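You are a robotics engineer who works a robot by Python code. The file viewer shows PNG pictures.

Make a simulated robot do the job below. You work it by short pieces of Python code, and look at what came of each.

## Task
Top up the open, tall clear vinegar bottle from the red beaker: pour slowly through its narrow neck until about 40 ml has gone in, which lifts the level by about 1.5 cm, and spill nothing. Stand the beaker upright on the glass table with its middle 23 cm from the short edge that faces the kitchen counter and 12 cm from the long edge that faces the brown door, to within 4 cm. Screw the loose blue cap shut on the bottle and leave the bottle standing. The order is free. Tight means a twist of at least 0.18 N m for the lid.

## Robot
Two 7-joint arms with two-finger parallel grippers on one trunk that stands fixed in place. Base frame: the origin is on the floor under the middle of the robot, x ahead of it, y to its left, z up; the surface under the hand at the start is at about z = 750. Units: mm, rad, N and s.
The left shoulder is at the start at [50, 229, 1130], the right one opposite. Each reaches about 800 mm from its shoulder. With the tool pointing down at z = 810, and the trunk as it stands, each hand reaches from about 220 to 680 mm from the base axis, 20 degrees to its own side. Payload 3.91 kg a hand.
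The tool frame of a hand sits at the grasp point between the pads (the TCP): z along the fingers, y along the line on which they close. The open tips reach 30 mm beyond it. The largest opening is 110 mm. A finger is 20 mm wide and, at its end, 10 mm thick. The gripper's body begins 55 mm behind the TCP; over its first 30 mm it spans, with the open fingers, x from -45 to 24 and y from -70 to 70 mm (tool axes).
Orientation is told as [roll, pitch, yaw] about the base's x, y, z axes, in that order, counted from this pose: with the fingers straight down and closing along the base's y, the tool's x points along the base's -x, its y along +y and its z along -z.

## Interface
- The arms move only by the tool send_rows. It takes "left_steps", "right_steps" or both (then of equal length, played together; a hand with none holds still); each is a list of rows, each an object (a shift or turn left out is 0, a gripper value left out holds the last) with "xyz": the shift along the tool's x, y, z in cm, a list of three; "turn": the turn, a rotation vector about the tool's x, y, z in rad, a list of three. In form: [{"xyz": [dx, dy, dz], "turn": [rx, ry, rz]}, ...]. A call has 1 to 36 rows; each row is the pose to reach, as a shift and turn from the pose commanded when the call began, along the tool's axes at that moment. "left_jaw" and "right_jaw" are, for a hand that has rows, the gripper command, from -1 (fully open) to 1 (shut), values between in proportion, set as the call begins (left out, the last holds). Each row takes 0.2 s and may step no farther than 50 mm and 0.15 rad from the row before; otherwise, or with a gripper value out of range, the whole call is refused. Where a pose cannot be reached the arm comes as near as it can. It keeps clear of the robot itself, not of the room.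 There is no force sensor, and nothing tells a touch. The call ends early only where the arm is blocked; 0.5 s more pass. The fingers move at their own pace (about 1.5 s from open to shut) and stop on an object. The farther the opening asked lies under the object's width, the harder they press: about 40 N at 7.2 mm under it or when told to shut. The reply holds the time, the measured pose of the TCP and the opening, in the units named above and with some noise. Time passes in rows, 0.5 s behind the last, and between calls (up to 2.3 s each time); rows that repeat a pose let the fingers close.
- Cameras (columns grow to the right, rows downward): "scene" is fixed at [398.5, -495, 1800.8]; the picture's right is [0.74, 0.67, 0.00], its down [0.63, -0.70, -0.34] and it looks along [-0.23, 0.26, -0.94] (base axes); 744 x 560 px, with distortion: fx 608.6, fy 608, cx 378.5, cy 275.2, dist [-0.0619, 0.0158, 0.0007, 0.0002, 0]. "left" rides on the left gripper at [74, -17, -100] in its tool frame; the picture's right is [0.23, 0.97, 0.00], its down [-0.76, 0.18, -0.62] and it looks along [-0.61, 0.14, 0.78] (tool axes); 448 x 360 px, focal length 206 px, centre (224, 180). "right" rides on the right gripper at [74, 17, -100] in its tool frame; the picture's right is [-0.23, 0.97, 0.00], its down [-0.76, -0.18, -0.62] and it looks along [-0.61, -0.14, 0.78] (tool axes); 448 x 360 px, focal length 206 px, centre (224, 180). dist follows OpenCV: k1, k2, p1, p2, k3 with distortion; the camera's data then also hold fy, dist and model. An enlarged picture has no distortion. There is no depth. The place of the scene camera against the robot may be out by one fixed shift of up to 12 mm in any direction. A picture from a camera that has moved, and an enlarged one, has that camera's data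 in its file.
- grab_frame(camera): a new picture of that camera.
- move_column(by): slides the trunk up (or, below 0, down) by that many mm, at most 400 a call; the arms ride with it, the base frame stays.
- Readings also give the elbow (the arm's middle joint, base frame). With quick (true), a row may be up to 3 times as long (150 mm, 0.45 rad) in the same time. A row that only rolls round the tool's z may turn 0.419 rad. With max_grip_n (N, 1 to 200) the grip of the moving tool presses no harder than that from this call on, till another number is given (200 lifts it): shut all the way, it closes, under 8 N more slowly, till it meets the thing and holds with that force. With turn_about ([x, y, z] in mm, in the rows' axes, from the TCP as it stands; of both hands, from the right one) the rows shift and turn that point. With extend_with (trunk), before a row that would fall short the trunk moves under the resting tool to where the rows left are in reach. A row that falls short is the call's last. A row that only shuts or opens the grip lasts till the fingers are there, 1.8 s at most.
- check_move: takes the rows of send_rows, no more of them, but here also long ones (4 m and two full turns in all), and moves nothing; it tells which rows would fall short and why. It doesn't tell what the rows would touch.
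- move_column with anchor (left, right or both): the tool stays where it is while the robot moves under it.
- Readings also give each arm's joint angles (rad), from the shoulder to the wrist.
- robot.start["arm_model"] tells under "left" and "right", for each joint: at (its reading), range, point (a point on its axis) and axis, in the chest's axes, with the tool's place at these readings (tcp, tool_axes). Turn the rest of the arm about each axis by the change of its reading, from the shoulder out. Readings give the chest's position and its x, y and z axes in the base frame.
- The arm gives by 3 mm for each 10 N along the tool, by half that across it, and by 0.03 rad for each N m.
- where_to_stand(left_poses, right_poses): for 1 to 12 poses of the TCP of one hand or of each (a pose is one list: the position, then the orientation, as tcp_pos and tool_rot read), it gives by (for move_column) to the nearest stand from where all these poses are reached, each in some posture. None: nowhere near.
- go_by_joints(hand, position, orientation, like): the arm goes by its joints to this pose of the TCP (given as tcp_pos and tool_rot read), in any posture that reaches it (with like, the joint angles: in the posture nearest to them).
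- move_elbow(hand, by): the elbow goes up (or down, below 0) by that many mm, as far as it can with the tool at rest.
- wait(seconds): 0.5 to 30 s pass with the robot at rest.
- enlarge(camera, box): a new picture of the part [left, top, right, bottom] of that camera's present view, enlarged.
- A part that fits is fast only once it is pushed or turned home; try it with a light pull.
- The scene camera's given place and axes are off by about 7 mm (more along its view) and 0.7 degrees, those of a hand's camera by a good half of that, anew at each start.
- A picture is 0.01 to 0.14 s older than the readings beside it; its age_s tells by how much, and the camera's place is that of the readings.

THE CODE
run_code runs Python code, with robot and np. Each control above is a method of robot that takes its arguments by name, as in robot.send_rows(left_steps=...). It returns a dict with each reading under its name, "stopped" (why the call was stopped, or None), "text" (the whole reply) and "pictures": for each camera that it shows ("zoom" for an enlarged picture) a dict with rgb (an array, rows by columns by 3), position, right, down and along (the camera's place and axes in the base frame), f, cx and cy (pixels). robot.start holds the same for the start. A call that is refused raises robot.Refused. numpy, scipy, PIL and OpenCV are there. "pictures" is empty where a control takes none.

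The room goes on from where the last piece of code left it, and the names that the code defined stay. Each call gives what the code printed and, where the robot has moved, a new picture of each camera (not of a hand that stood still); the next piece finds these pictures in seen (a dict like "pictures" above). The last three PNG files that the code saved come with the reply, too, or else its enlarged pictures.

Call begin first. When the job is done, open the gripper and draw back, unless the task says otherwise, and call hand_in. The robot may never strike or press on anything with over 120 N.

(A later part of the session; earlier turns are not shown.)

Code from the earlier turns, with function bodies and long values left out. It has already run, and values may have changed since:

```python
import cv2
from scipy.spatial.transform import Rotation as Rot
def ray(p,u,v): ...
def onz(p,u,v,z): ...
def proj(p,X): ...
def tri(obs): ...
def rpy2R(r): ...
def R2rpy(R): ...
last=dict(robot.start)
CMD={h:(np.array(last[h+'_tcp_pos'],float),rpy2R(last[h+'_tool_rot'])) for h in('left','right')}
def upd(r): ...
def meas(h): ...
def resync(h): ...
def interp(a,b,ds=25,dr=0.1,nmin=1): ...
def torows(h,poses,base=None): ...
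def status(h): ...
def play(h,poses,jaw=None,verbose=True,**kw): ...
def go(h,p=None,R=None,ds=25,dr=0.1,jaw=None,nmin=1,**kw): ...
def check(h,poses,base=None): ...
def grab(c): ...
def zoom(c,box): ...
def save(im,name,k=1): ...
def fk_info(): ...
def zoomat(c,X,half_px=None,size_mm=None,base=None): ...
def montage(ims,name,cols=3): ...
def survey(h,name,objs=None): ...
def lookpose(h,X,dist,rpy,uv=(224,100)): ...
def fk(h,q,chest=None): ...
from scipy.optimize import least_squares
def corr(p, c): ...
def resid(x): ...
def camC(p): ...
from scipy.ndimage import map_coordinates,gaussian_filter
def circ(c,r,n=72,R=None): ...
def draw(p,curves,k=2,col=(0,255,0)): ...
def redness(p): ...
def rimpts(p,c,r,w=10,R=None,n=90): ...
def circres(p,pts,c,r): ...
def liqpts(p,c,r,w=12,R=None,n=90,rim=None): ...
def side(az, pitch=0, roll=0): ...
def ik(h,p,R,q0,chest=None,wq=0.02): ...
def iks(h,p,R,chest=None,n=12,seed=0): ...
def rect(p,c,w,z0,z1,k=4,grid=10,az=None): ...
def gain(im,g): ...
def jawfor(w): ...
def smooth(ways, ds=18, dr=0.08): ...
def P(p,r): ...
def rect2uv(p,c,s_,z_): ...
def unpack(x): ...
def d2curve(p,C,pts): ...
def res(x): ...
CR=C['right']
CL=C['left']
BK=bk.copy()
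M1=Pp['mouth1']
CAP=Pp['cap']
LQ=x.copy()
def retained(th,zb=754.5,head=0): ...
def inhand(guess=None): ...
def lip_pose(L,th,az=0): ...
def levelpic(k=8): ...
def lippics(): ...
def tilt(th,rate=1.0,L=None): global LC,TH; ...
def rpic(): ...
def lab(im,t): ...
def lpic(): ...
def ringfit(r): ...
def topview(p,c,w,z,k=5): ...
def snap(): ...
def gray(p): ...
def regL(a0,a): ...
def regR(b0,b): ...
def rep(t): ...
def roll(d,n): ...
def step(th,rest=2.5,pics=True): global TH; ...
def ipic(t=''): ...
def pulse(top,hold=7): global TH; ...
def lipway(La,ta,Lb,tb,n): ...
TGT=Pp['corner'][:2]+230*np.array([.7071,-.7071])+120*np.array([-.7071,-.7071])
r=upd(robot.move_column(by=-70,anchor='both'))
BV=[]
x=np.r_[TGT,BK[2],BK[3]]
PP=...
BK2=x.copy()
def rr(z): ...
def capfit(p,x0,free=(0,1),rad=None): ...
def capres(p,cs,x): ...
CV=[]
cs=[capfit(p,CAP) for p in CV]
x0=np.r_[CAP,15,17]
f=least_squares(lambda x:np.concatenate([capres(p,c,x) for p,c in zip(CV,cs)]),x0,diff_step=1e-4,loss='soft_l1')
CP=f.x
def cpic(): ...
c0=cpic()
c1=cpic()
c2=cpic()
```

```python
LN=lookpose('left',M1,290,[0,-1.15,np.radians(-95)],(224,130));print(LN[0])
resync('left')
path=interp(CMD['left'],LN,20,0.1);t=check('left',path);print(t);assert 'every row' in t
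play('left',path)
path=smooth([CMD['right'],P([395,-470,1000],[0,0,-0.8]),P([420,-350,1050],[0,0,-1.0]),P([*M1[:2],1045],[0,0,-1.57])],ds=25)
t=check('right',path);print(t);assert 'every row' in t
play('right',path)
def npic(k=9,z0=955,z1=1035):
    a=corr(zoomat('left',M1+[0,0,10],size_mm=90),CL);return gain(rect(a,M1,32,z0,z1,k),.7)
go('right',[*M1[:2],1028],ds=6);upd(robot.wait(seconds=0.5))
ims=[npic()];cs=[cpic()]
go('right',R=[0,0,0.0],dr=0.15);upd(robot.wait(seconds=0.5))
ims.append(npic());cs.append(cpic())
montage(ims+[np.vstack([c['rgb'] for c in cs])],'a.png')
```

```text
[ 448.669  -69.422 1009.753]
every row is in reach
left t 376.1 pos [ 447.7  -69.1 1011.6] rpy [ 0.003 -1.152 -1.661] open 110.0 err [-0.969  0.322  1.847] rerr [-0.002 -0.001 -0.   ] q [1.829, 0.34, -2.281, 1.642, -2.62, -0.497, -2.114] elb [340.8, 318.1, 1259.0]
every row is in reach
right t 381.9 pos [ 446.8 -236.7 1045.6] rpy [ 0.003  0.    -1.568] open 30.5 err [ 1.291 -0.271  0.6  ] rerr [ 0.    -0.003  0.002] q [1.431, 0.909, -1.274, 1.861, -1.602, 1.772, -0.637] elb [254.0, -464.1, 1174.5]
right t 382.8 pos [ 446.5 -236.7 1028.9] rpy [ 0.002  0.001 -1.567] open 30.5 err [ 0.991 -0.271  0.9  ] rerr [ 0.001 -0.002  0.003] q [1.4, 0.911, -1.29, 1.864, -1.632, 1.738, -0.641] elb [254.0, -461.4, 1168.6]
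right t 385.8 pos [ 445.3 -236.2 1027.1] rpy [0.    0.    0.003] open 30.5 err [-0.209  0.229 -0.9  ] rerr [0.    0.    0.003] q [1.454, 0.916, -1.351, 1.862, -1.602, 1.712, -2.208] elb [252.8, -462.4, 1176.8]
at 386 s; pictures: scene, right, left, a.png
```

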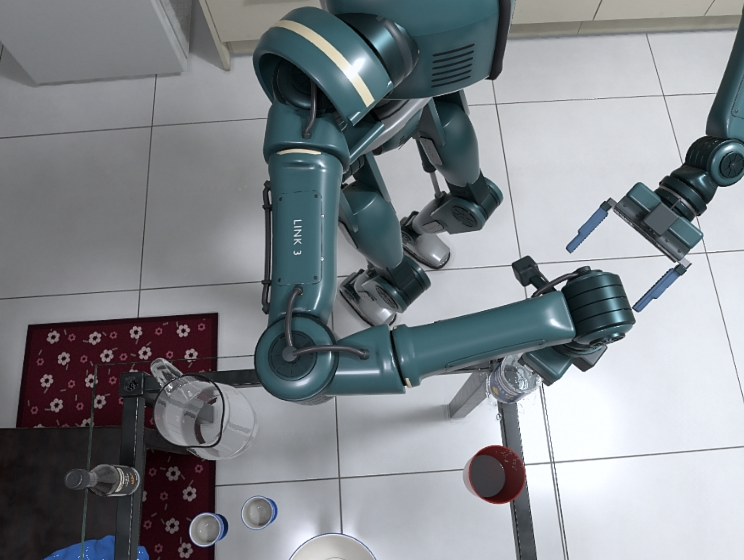

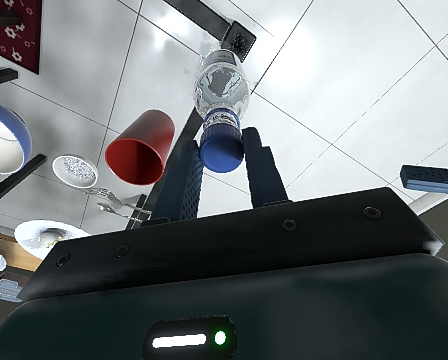

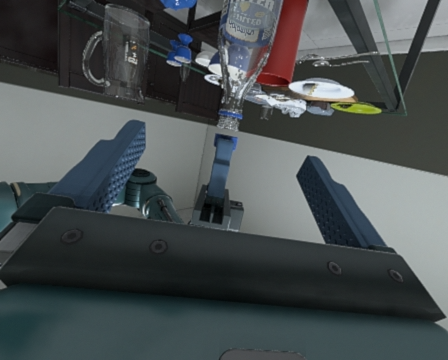

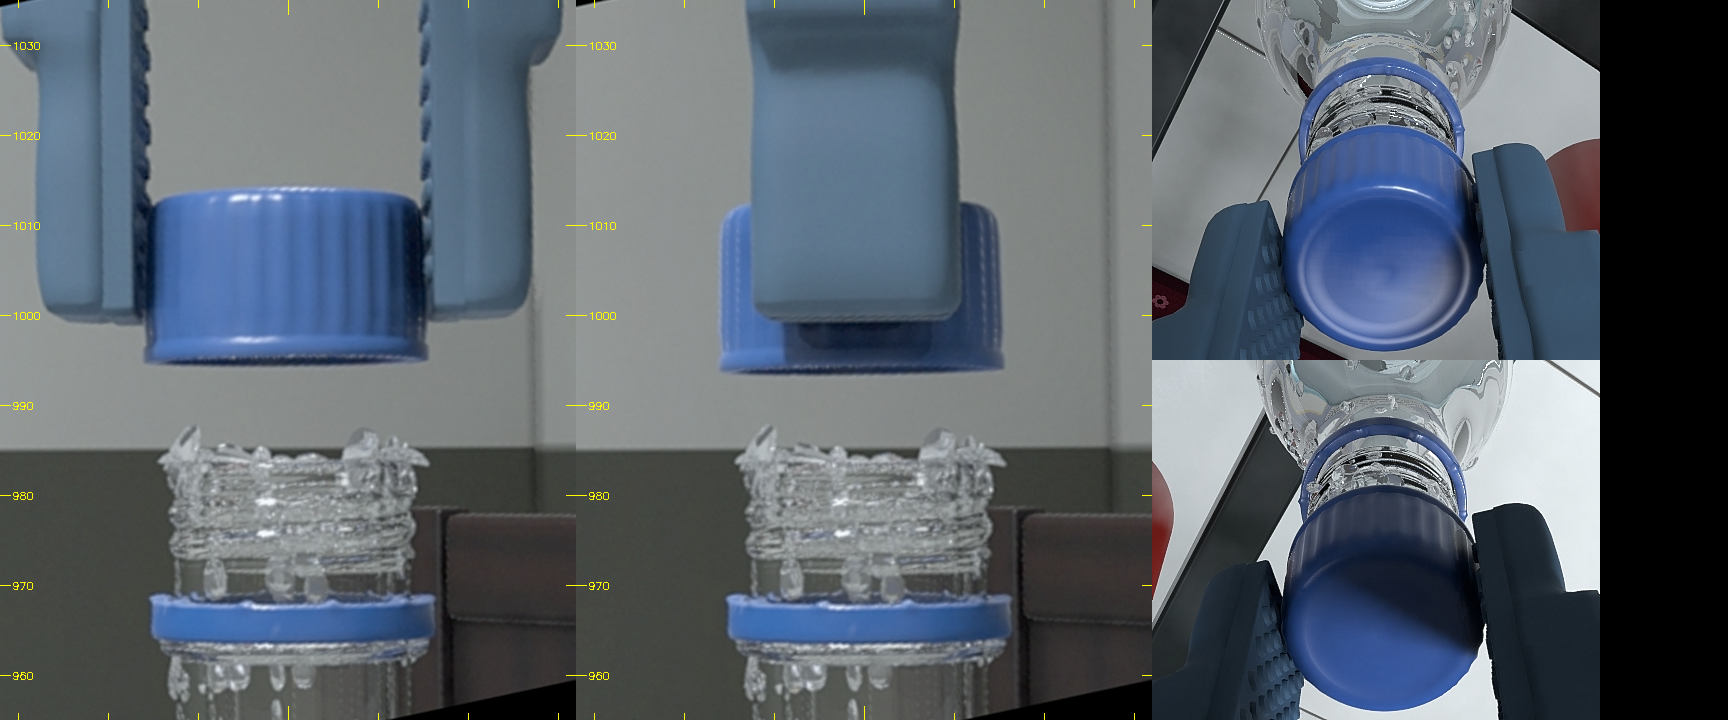

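```python
XY=M1[:2]+[-0.7,-0.3]
go('right',[*XY,1024],[0,0,0.6],dr=0.15)
def capz():
    a=corr(zoomat('left',M1+[0,0,5],size_mm=80),CL);k=10;im=rect(a,M1,32,950,1020,k,grid=0)
    return a,im
ims=[]
for z_ in(1018,1013,1009,1007,1005):
    go('right',[*XY,z_],ds=2,verbose=False);upd(robot.wait(seconds=0.5));status('right')
    ims.append(lab(npic(7,955,1015),str(z_)))
montage(ims,'a.png',3)
```

```text
right t 387.5 pos [ 444.5 -235.9 1024.6] rpy [0.001 0.001 0.602] open 30.5 err [-0.309  0.829  0.6  ] rerr [0.    0.001 0.002] q [1.443, 0.92, -1.347, 1.866, -1.607, 1.71, -2.81] elb [250.5, -463.6, 1175.6]
right t 389.0 pos [ 444.1 -237.1 1019.1] rpy [0.001 0.    0.598] open 30.5 err [-0.709 -0.371  1.1  ] rerr [ 0.001  0.001 -0.002] q [1.431, 0.923, -1.353, 1.869, -1.618, 1.698, -2.806] elb [251.2, -466.0, 1170.7]
right t 390.6 pos [ 443.3 -237.8 1014.3] rpy [0.001 0.    0.598] open 30.5 err [-1.509 -1.071  1.3  ] rerr [ 0.001  0.001 -0.002] q [1.422, 0.927, -1.356, 1.873, -1.627, 1.688, -2.806] elb [250.5, -467.5, 1168.4]
right t 392.1 pos [ 445.7 -237.3 1010. ] rpy [0.001 0.    0.598] open 30.5 err [ 0.891 -0.571  1.   ] rerr [ 0.001  0.001 -0.002] q [1.415, 0.925, -1.36, 1.868, -1.634, 1.681, -2.812] elb [250.3, -464.6, 1167.9]
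right t 393.2 pos [ 445.6 -236.3 1007.3] rpy [0.001 0.    0.598] open 30.5 err [0.791 0.429 0.3  ] rerr [ 0.001  0.001 -0.002] q [1.412, 0.925, -1.361, 1.868, -1.637, 1.677, -2.812] elb [250.1, -465.1, 1164.7]
right t 394.3 pos [ 444.5 -236.1 1006.4] rpy [-0.001 -0.002  0.598] open 30.5 err [-0.309  0.629  1.4  ] rerr [ 0.    -0.002 -0.002] q [1.408, 0.923, -1.363, 1.871, -1.642, 1.672, -2.808] elb [246.5, -464.4, 1166.9]
at 394 s; pictures: scene, right, a.png
```

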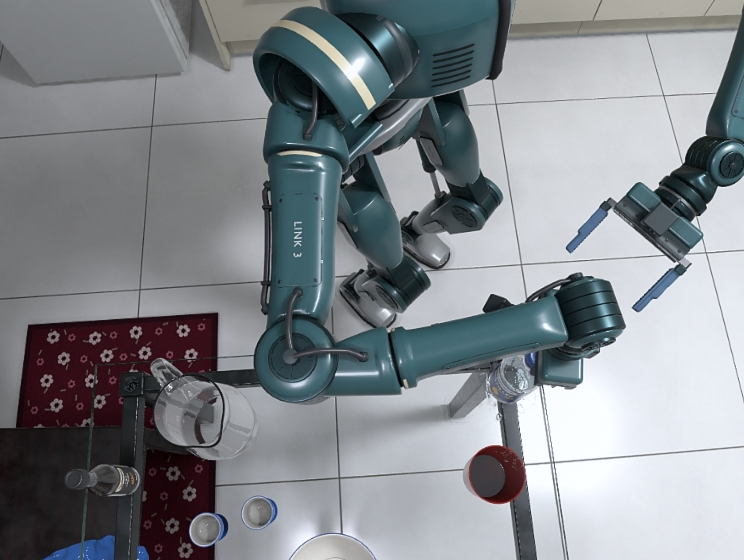

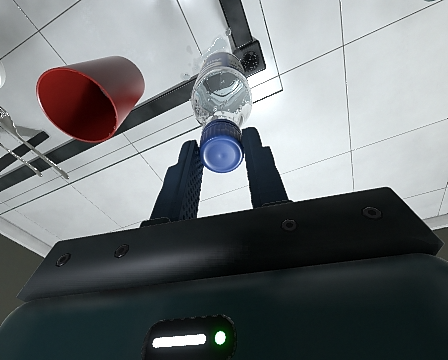

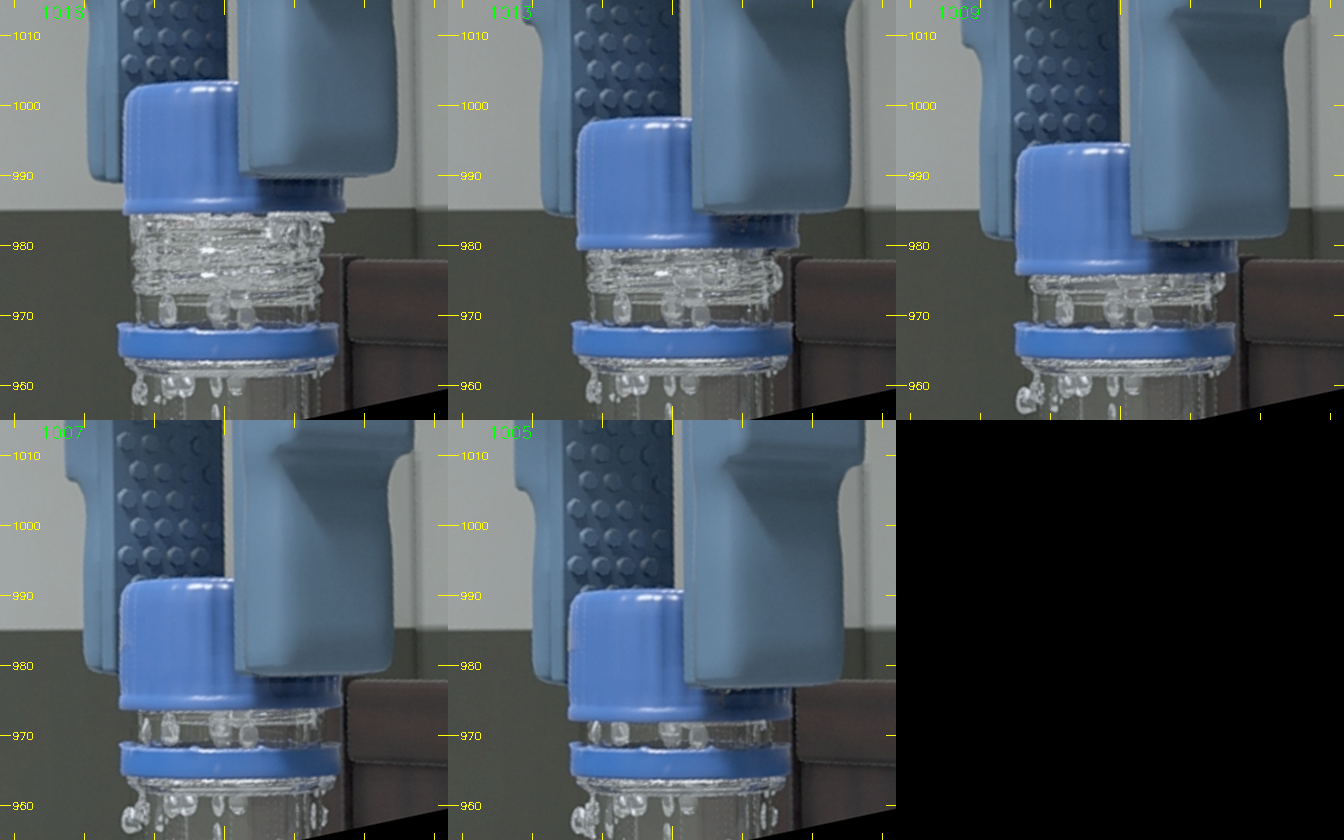

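```python
def labelpic():
    a=corr(zoomat('left',[*M1[:2],850],size_mm=90),CL);return gain(rect(a,M1,40,810,894,5,grid=10),.7)
YAW=0.6
def screw(dy,z_,n=None):
    global YAW
    p0=CMD['right'][0];n=n or int(max(1,np.ceil(abs(dy)/0.13)))
    poses=[P([*XY,p0[2]+(z_-p0[2])*u],[0,0,YAW+dy*u]) for u in np.arange(1,n+1)/n]
    play('right',poses);YAW+=dy
ims=[];lb=[]
screw(0,1003);upd(robot.wait(seconds=0.5));ims.append(lab(npic(7,955,1015),'1003'));lb.append(labelpic())
screw(-0.785,1002.5);ims.append(lab(npic(7,955,1015),'45'));lb.append(labelpic())
screw(-0.785,1002.1);ims.append(lab(npic(7,955,1015),'90'));lb.append(labelpic())
montage(ims+lb,'a.png',3)
```

```text
right t 394.7 pos [ 444.4 -236.3 1006.4] rpy [-0.002 -0.004  0.599] open 30.5 err [-0.409  0.429  3.4  ] rerr [ 0.001 -0.004 -0.001] q [1.408, 0.925, -1.363, 1.871, -1.642, 1.67, -2.808] elb [249.7, -465.1, 1166.9]
right t 397.1 pos [ 445.  -235.9 1005.9] rpy [-0.001 -0.004 -0.181] open 30.5 err [0.191 0.829 3.4  ] rerr [-0.002 -0.004  0.004] q [1.386, 0.918, -1.335, 1.868, -1.656, 1.688, -2.028] elb [253.0, -463.8, 1162.3]
right t 398.9 pos [ 444.7 -237.1 1005.5] rpy [-0.002 -0.001 -0.968] open 30.5 err [-0.109 -0.371  3.4  ] rerr [-0.002  0.001  0.002] q [1.375, 0.916, -1.328, 1.866, -1.66, 1.691, -1.243] elb [253.0, -463.8, 1162.3]
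at 399 s; pictures: scene, right, a.png
```

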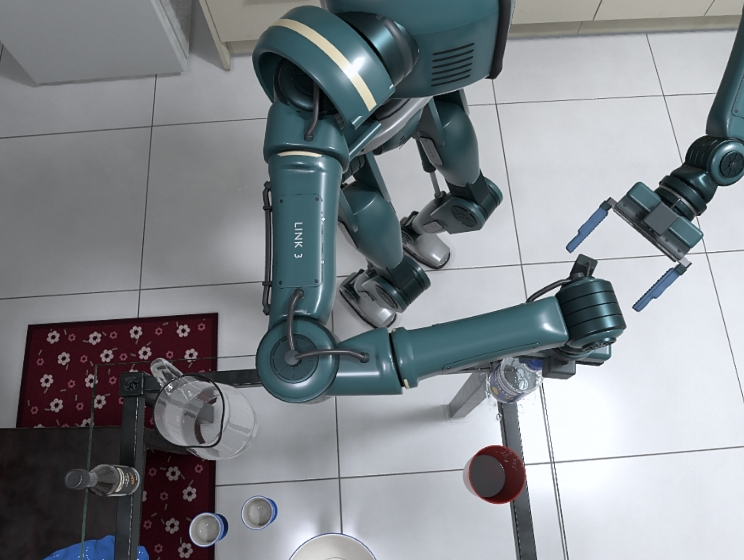

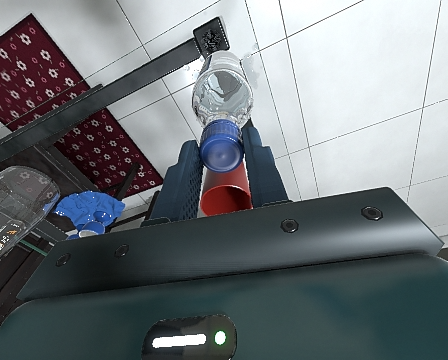

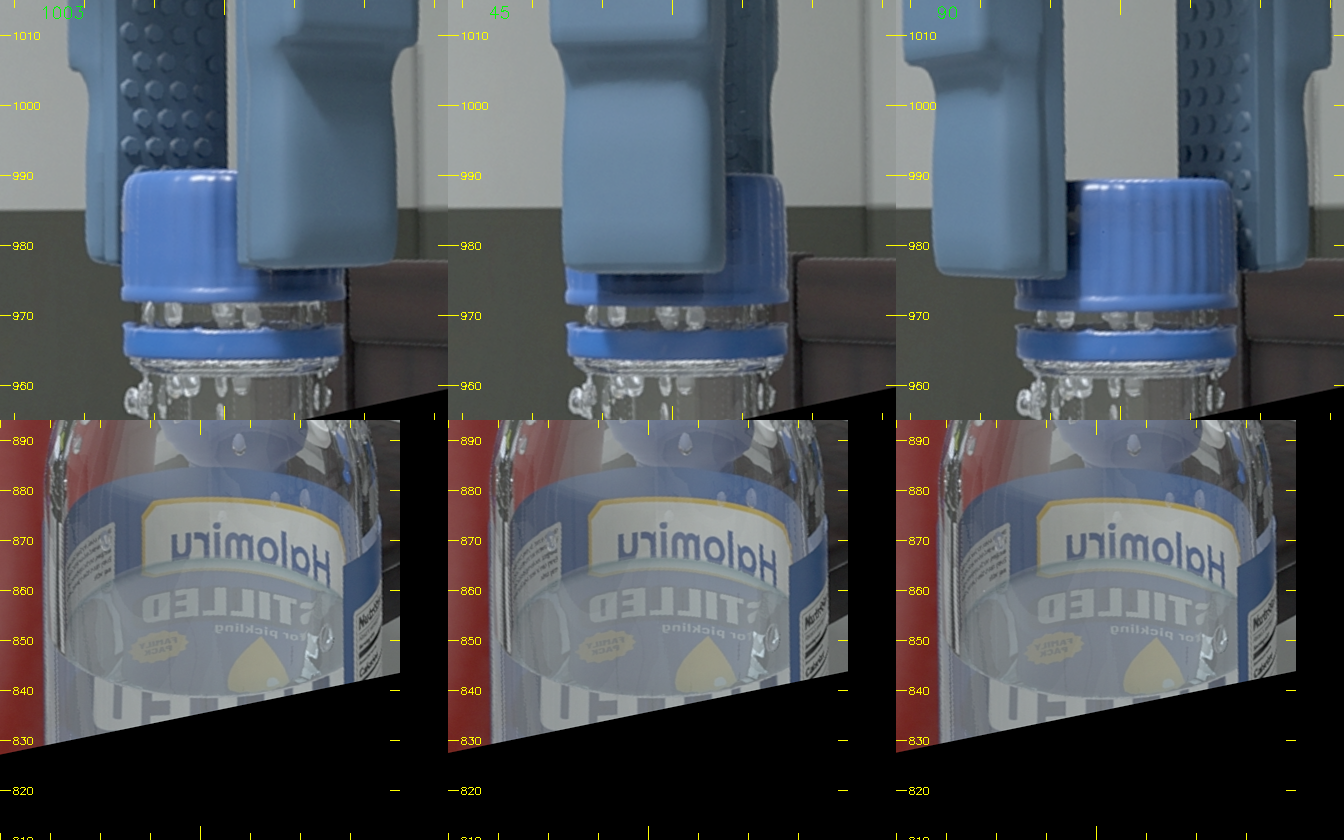

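```python
ims=[];lb=[]
for dy,z_,t in((-0.785,1002.0,'135'),(-0.785,1001.3,'180'),(-0.52,1000.9,'210')):
    screw(dy,z_);ims.append(lab(npic(7,955,1015),t));lb.append(labelpic())
montage(ims+lb,'a.png',3)
```

```text
right t 400.8 pos [ 444.7 -236.8 1005. ] rpy [-0.001 -0.002 -1.756] open 30.5 err [-0.109 -0.071  3.   ] rerr [-0.002  0.001 -0.001] q [1.349, 0.911, -1.297, 1.864, -1.67, 1.705, -0.459] elb [251.1, -461.6, 1156.4]
right t 402.6 pos [ 443.8 -237.4 1003.5] rpy [-0.007  0.001 -2.539] open 30.5 err [-1.009 -0.671  2.2  ] rerr [0.006 0.003 0.001] q [1.333, 0.913, -1.281, 1.861, -1.674, 1.705, 0.319] elb [251.7, -461.8, 1155.2]
right t 404.4 pos [ 443.9 -236.9 1003.2] rpy [-0.004  0.    -3.055] open 30.5 err [-0.909 -0.171  2.3  ] rerr [0.004 0.    0.005] q [1.314, 0.908, -1.258, 1.864, -1.688, 1.716, 0.836] elb [250.9, -462.4, 1152.5]
at 404 s; pictures: scene, right, a.png
```

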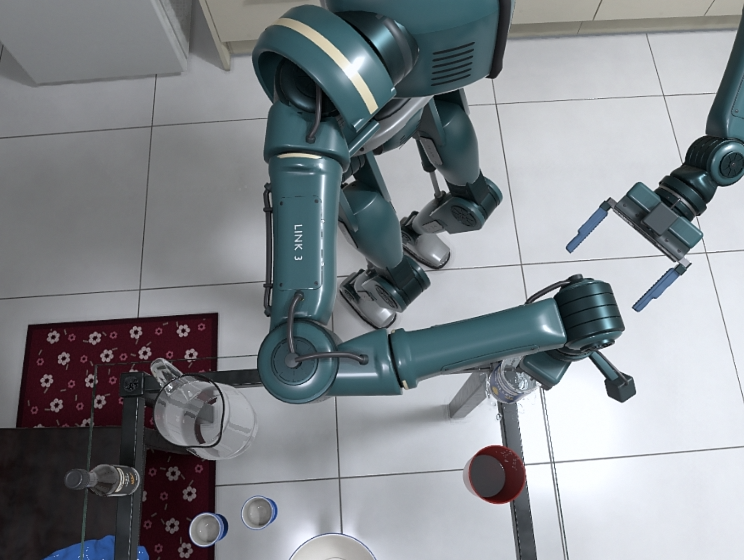

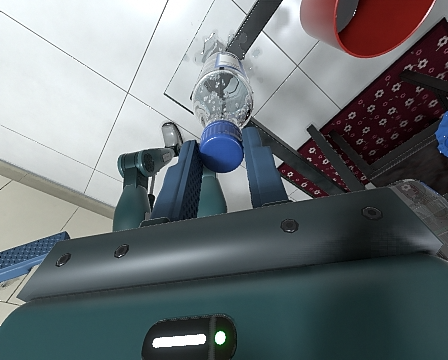

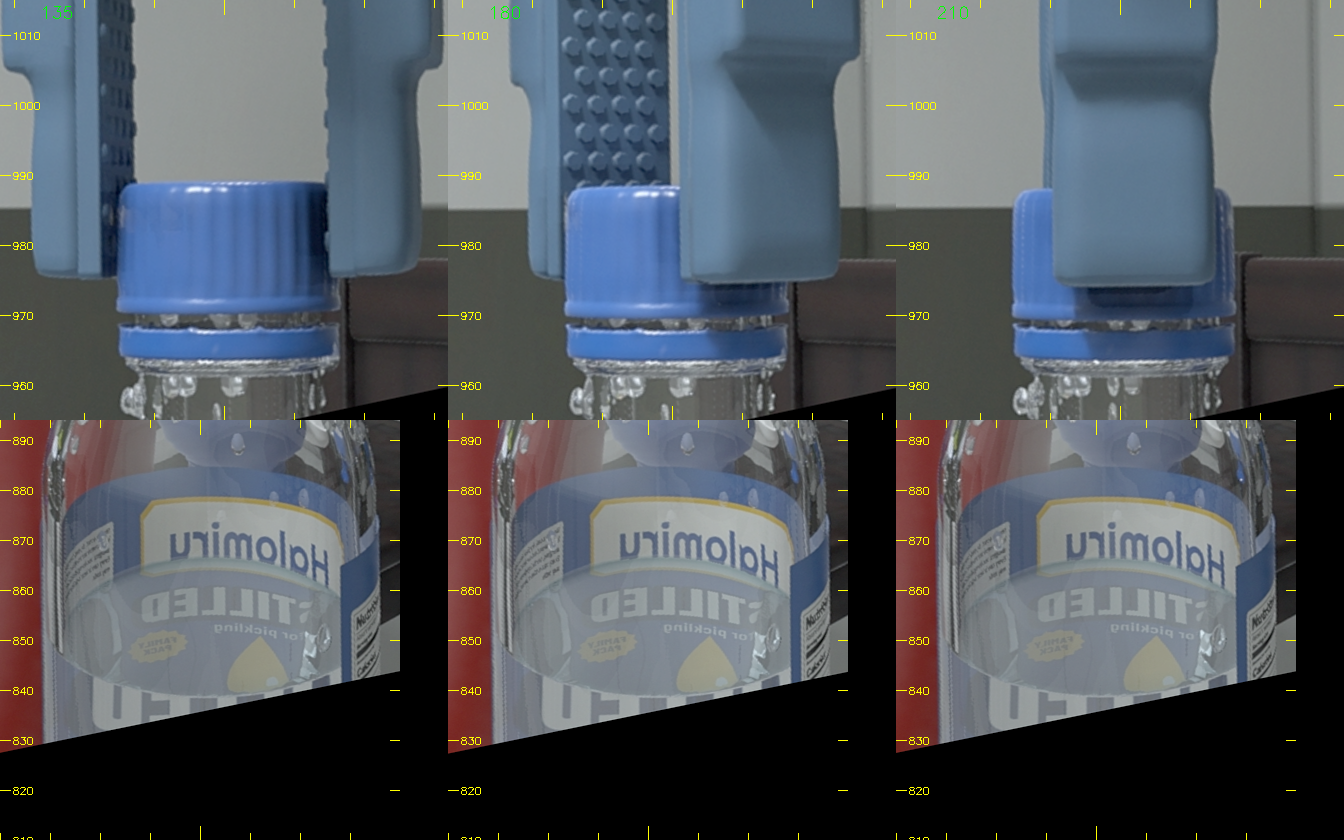

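```python
ims=[];lb=[]
for dy,z_,t in((-0.436,1000.8,'235'),(-0.436,1000.6,'260'),(-0.436,1000.4,'285')):
    screw(dy,z_);ims.append(lab(npic(7,955,1015),t));lb.append(labelpic())
montage(ims+lb,'a.png',3)
```

```text
right t 405.5 pos [ 445.5 -236.8 1003.1] rpy [-0.004  0.002  2.788] open 30.5 err [ 0.691 -0.071  2.3  ] rerr [ 0.003 -0.003  0.001] q [1.299, 0.906, -1.239, 1.866, -1.698, 1.724, 1.278] elb [248.4, -461.0, 1148.4]
right t 407.1 pos [ 444.7 -236.4 1002.1] rpy [-0.004  0.005  2.351] open 30.5 err [-0.109  0.329  1.5  ] rerr [-0.001 -0.006 -0.   ] q [1.319, 0.909, -1.255, 1.873, -1.689, 1.723, 1.719] elb [252.2, -464.2, 1148.3]
right t 408.2 pos [ 445.  -237.  1004.2] rpy [-0.005  0.002  1.917] open 30.5 err [ 0.191 -0.271  3.8  ] rerr [-0.    -0.005  0.002] q [1.302, 0.906, -1.234, 1.869, -1.698, 1.731, 2.15] elb [248.8, -461.6, 1146.3]
at 408 s; pictures: scene, right, a.png
```

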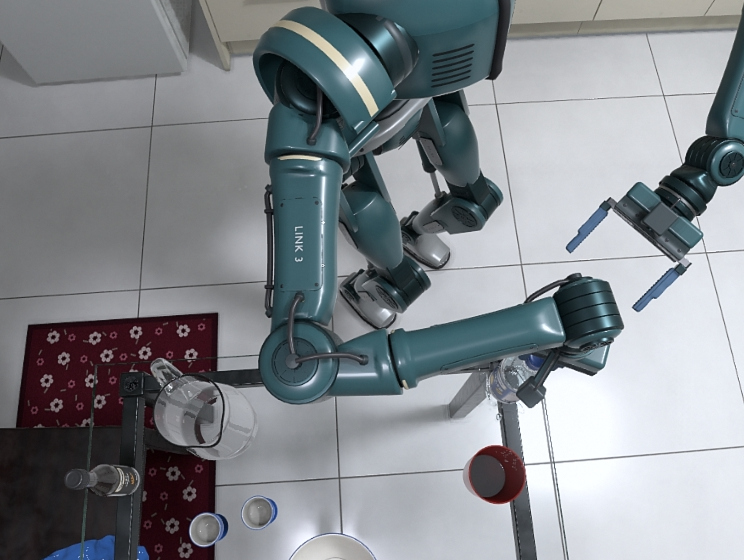

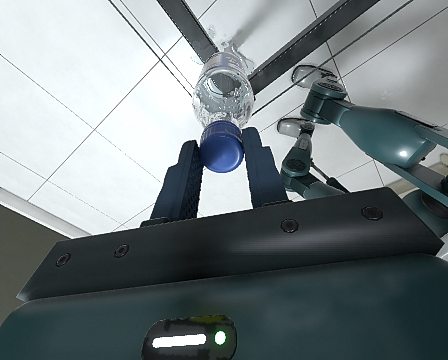

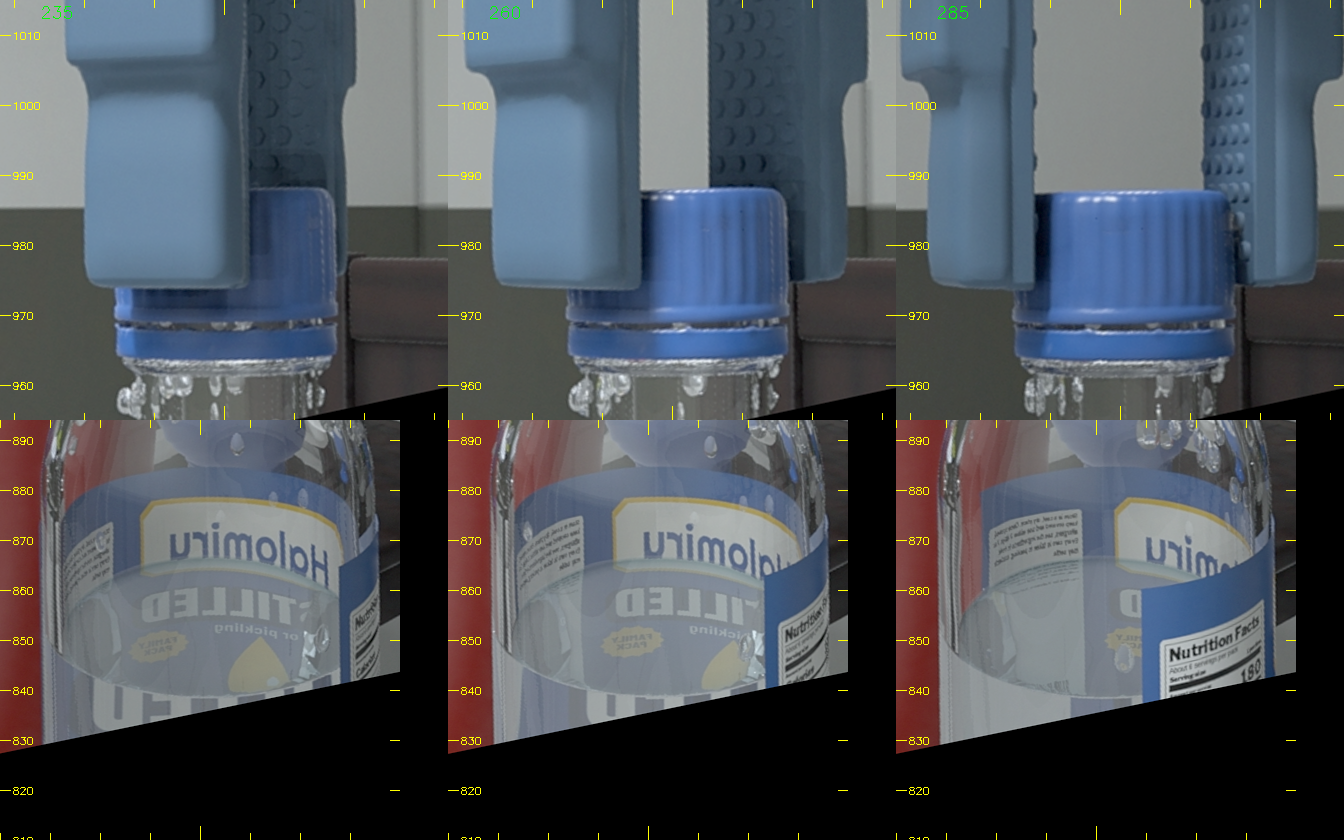

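```python
go('right',[*XY,1002.5],verbose=False)
play('right',[CMD['right']]*5,jaw=jawfor(60),verbose=False)
go('right',[*XY,1045],ds=12,verbose=False)
play('right',[P([*XY,1045],[0,0,y]) for y in np.linspace(YAW,-0.3,16)[1:]]);YAW=-0.3
i0=npic(7,955,1015)
az=np.radians(-88);RH=rpy2R([0,-1.2,az]);hd=np.array([np.cos(az),np.sin(az),0])
GH=np.r_[XY,853]-4*hd
pre=GH-RH[:,2]*100
path=smooth([CMD['left'],P(pre,RH)],ds=20);path2=smooth([P(pre,RH),P(GH,RH)],ds=12)
t=check('left',path+path2);print(pre,t);assert 'every row' in t
play('left',path);upd(robot.wait(seconds=0.5))
a=corr(zoomat('left',[*XY,830],size_mm=150),CL)
montage([i0,gain(rect(a,XY,60,760,900,4),.7)],'a.png')
```

```text
right t 414.8 pos [ 443.  -237.9 1044.3] rpy [-0.001 -0.004 -0.301] open 59.4 err [-1.809 -1.171 -0.7  ] rerr [-0.002 -0.004 -0.001] q [1.386, 0.902, -1.215, 1.866, -1.623, 1.803, -1.904] elb [252.6, -460.0, 1167.1]
[ 441.417 -139.584  889.236] every row is in reach
left t 417.7 pos [ 441.9 -139.5  889.6] rpy [ 0.011 -1.199 -1.553] open 110.0 err [0.483 0.084 0.364] rerr [ 0.001 -0.004 -0.007] q [1.365, 0.195, -2.093, 1.398, -2.56, -0.297, -2.398] elb [349.1, 270.2, 1125.6]
at 418 s; pictures: scene, right, left, a.png
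```

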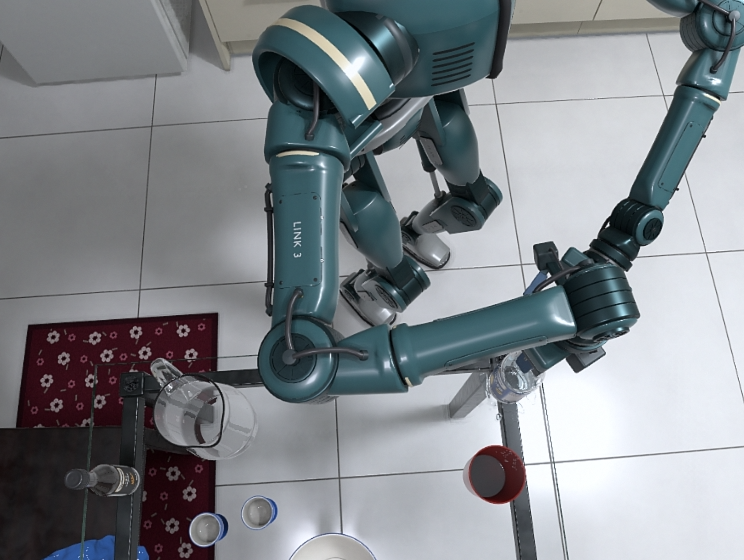

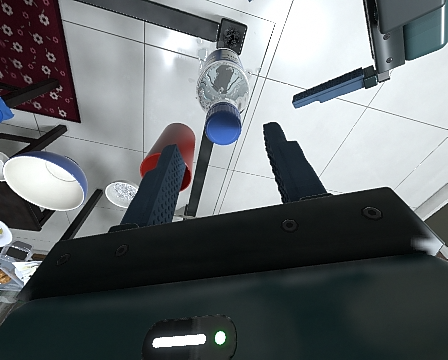

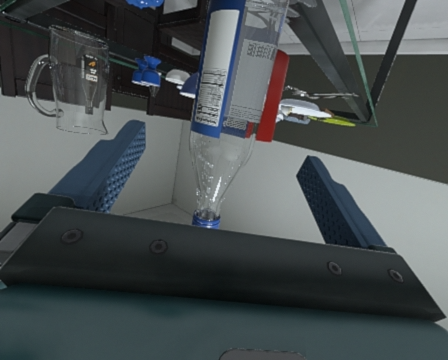

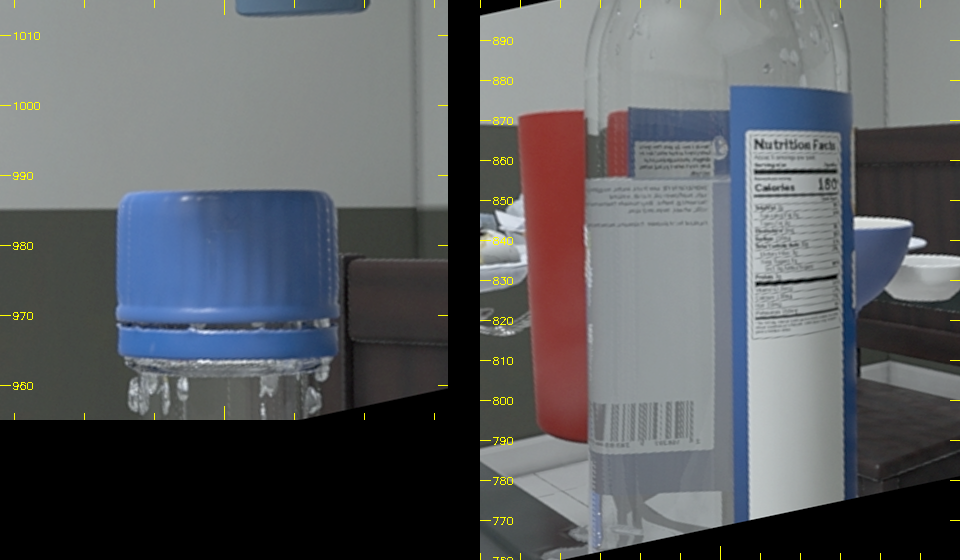

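```python
play('left',path2)
def rtop(): return zoom('right',[170,40,290,160])
t0=rtop()
play('left',[CMD['left']]*7,jaw=1.0,max_grip_n=40)
t1=rtop()
montage([t0,t1],'a.png')
```

```text
left t 421.0 pos [ 443.8 -234.   853.6] rpy [ 0.011 -1.198 -1.549] open 110.0 err [-0.87  -1.268  0.6  ] rerr [ 0.002 -0.004 -0.003] q [1.25, -0.138, -2.129, 0.995, -2.552, -0.354, -2.321] elb [337.3, 169.6, 1090.0]
left t 423.4 pos [ 444.9 -233.6  853.2] rpy [-0.002 -1.196 -1.539] open 65.5 err [ 0.23  -0.868  0.2  ] rerr [ 0.004  0.001 -0.005] q [1.251, -0.138, -2.133, 0.991, -2.552, -0.358, -2.314] elb [337.3, 169.6, 1090.0]
at 423 s; pictures: scene, left, a.png
```

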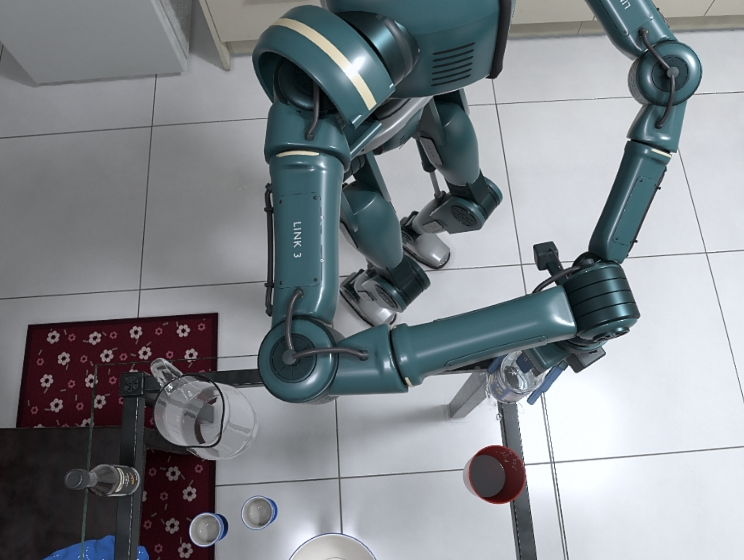

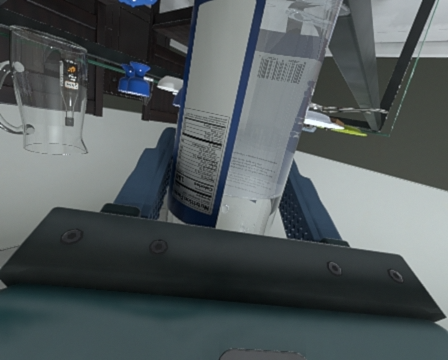

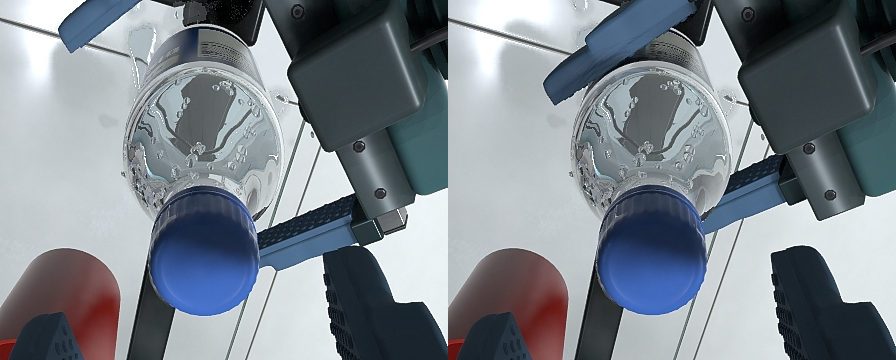

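```python
def regrot(b0,b,mask):
    g0=gaussian_filter(gray(b0).astype(float),1.5);g=gaussian_filter(gray(b).astype(float),1.5)
    g0=g0-gaussian_filter(g0,8);g=g-gaussian_filter(g,8)
    Vv,U=np.nonzero(mask);k=(U%2==0)&(Vv%2==0);U=U[k];Vv=Vv[k]
    D=np.stack([(U-b0['cx'])/b0['f'],(Vv-b0['cy'])/b0['f'],np.ones(len(U))],1);t=g0[Vv,U];Cb=camC(b0)
    def f(x):
        x=x-100;E=D@Rot.from_rotvec(x[:3]/1000).as_matrix();return map_coordinates(g,[E[:,1]/E[:,2]*b['f']+b['cy'],E[:,0]/E[:,2]*b['f']+b['cx']],order=1,mode='nearest')*(1+x[3]/100)-t
    s=least_squares(f,np.ones(4)*100,diff_step=2e-3,loss='soft_l1',f_scale=3);return Cb@(s.x[:3]-100)
mR=np.zeros((360,448),bool);mR[8:160,8:150]=True;mR[8:100,330:440]=False
go('right',[*XY,1015],ds=10,verbose=False);go('right',[*XY,1002.5],ds=4)
ca=cpic()
play('right',[CMD['right']]*7,jaw=1.0,max_grip_n=15)
cb=cpic()
def bg(): return zoom('right',[0,0,180,145]),zoom('left',[0,0,170,136])
r0_,l0_=bg()
montage([ca,cb,r0_,l0_],'a.png',2)
```

```text
right t 425.4 pos [ 445.1 -237.3 1002.9] rpy [-0.001 -0.002 -0.301] open 59.4 err [ 0.291 -0.571  0.4  ] rerr [-0.002 -0.002 -0.001] q [1.306, 0.911, -1.253, 1.871, -1.696, 1.719, -1.916] elb [249.3, -461.0, 1149.6]
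right t 429.0 pos [ 445.1 -236.9 1002.7] rpy [ 0.    -0.003 -0.302] open 30.4 err [ 0.291 -0.171  0.2  ] rerr [-0.001 -0.003 -0.002] q [1.306, 0.909, -1.253, 1.869, -1.696, 1.719, -1.915] elb [249.3, -461.0, 1149.6]
at 429 s; pictures: scene, right, a.png
```

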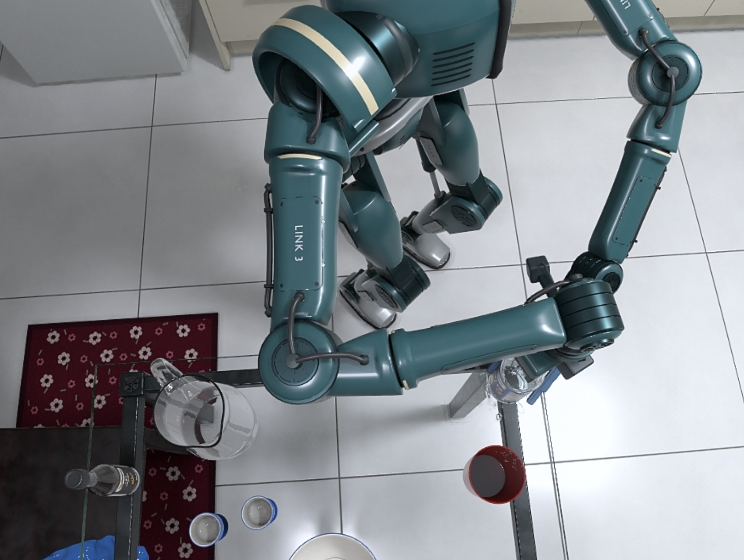

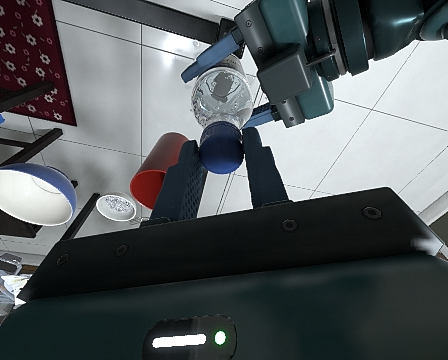

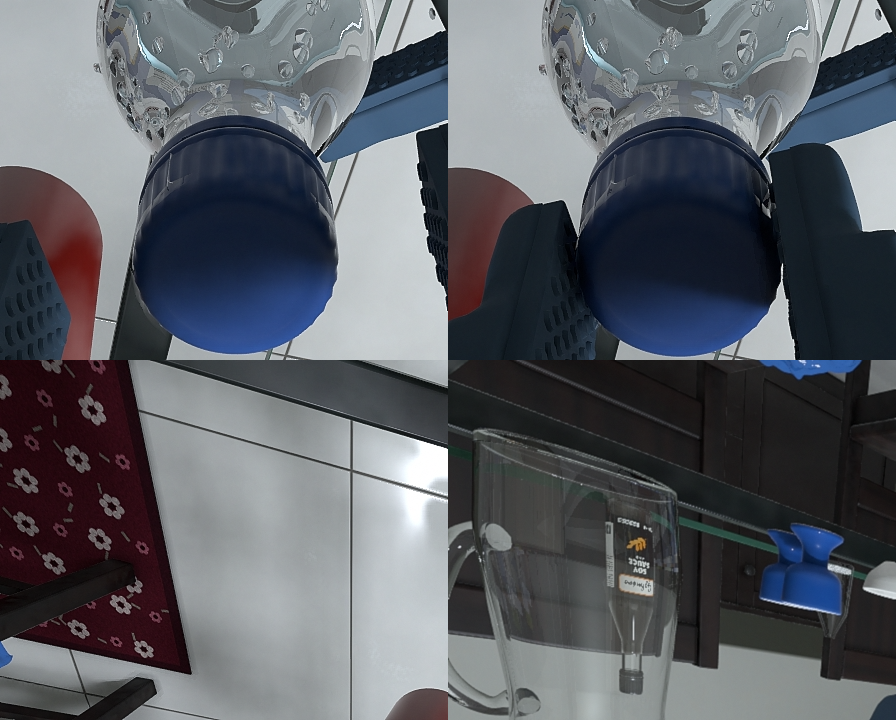

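```python
full_mask=np.zeros((360,448),bool);full_mask[10:350,10:438]=True
def cpic2(): 
    a=zoom('right',[183,105,261,168]);return gain(a['rgb'],.55)
ims=[lab(cpic2(),'0')];lv=[grab('left')]
for i in range(3):
    screw(-0.122,1002.3,n=3);ims.append(lab(cpic2(),str(7*(i+1))));r1_,l1_=bg();lv.append(grab('left'))
    print('left arm turn mrad',regrot(l0_,l1_,full_mask))
montage(ims+lv,'a.png',4)
```

```text
right t 429.9 pos [ 445.6 -237.1 1002.6] rpy [ 0.002  0.    -0.412] open 30.4 err [ 0.791 -0.371  0.3  ] rerr [ 0.002 -0.001  0.01 ] q [1.337, 0.915, -1.285, 1.868, -1.677, 1.703, -1.803] elb [246.8, -461.0, 1152.9]
left arm turn mrad [ 0.597  1.308 -4.088]
right t 430.7 pos [ 445.2 -236.9 1002.6] rpy [ 0.002  0.001 -0.532] open 30.4 err [ 0.391 -0.171  0.3  ] rerr [ 0.002 -0.     0.012] q [1.332, 0.915, -1.279, 1.868, -1.679, 1.705, -1.684] elb [246.8, -461.0, 1152.9]
left arm turn mrad [-0.428  0.695 -6.525]
right t 432.4 pos [ 444.6 -237.1 1002.6] rpy [ 0.002  0.004 -0.659] open 30.4 err [-0.209 -0.371  0.3  ] rerr [0.004 0.002 0.007] q [1.328, 0.916, -1.274, 1.871, -1.677, 1.709, -1.557] elb [248.6, -465.6, 1151.0]
left arm turn mrad [ 0.776 -1.196 -8.015]
at 432 s; pictures: scene, right, a.png
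```

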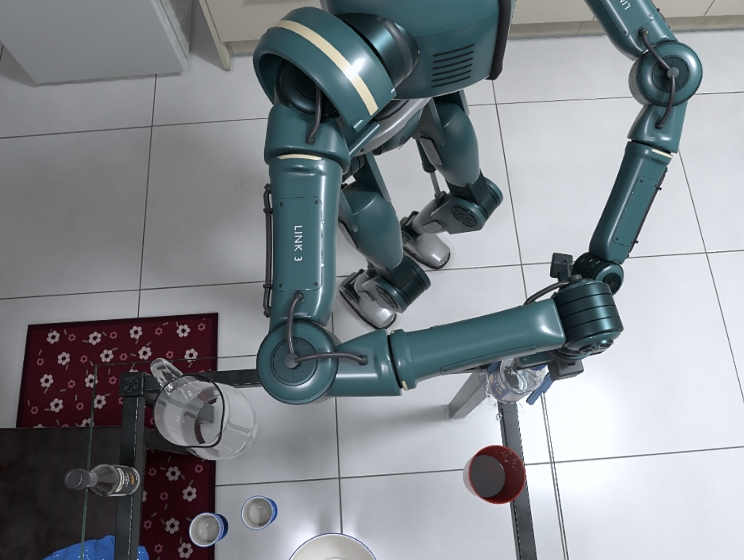

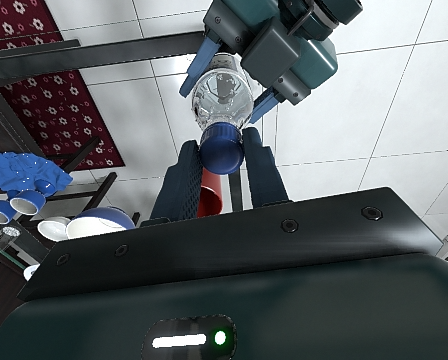

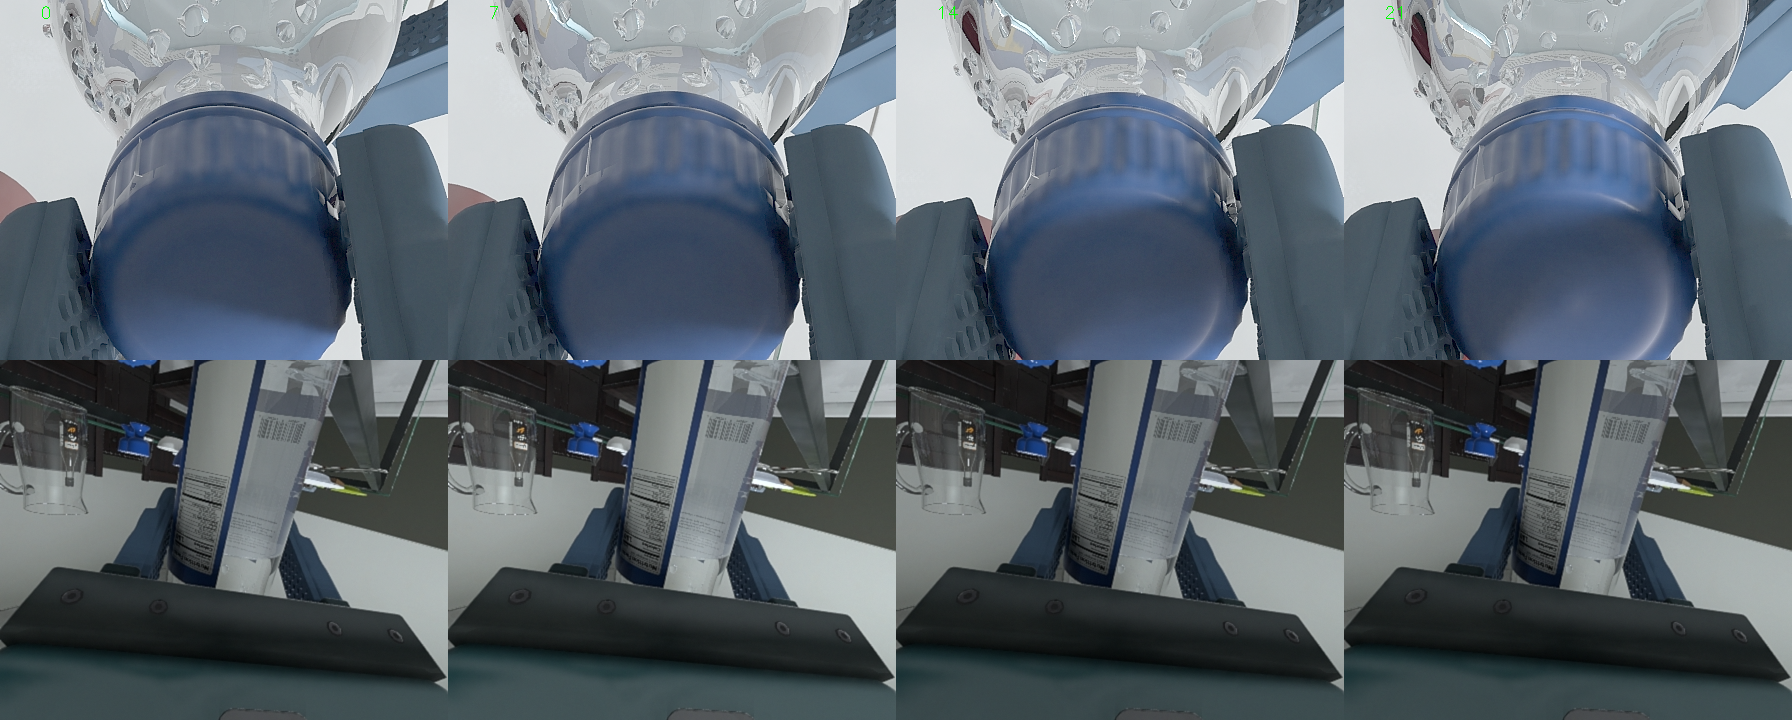

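```python
screw(-0.122,1002.3,n=3);ims=[lab(cpic2(),'28')]
r1_,l1_=bg();print('left wind-up',regrot(l0_,l1_,full_mask))
play('right',[CMD['right']]*5,jaw=jawfor(50))
r2_,l2_=bg();ims.append(lab(cpic2(),'open'))
sr=regrot(r1_,r2_,full_mask);sl=regrot(l1_,l2_,full_mask)
print('spring-back right',sr,'->',sr[2]/30,'Nm; left',sl,'->',sl[2]/30)
montage(ims+[r2_],'a.png')
```

```text
right t 433.3 pos [ 444.9 -236.8 1002.8] rpy [ 0.002  0.002 -0.776] open 31.1 err [ 0.091 -0.071  0.5  ] rerr [0.003 0.    0.012] q [1.326, 0.913, -1.271, 1.871, -1.682, 1.712, -1.44] elb [249.9, -462.4, 1149.3]
left wind-up [ 0.625  0.71  -9.625]
right t 435.5 pos [ 443.8 -237.3 1003.4] rpy [ 0.002  0.001 -0.783] open 50.1 err [-1.009 -0.571  1.1  ] rerr [ 0.002 -0.001  0.005] q [1.328, 0.915, -1.269, 1.871, -1.679, 1.716, -1.431] elb [251.4, -462.2, 1152.6]
spring-back right [ -1.171  -0.975 -17.787] -> -0.5929106091947314 Nm; left [-1.348  0.157  9.642] -> 0.3213870619064378
at 436 s; pictures: scene, right, a.png
```

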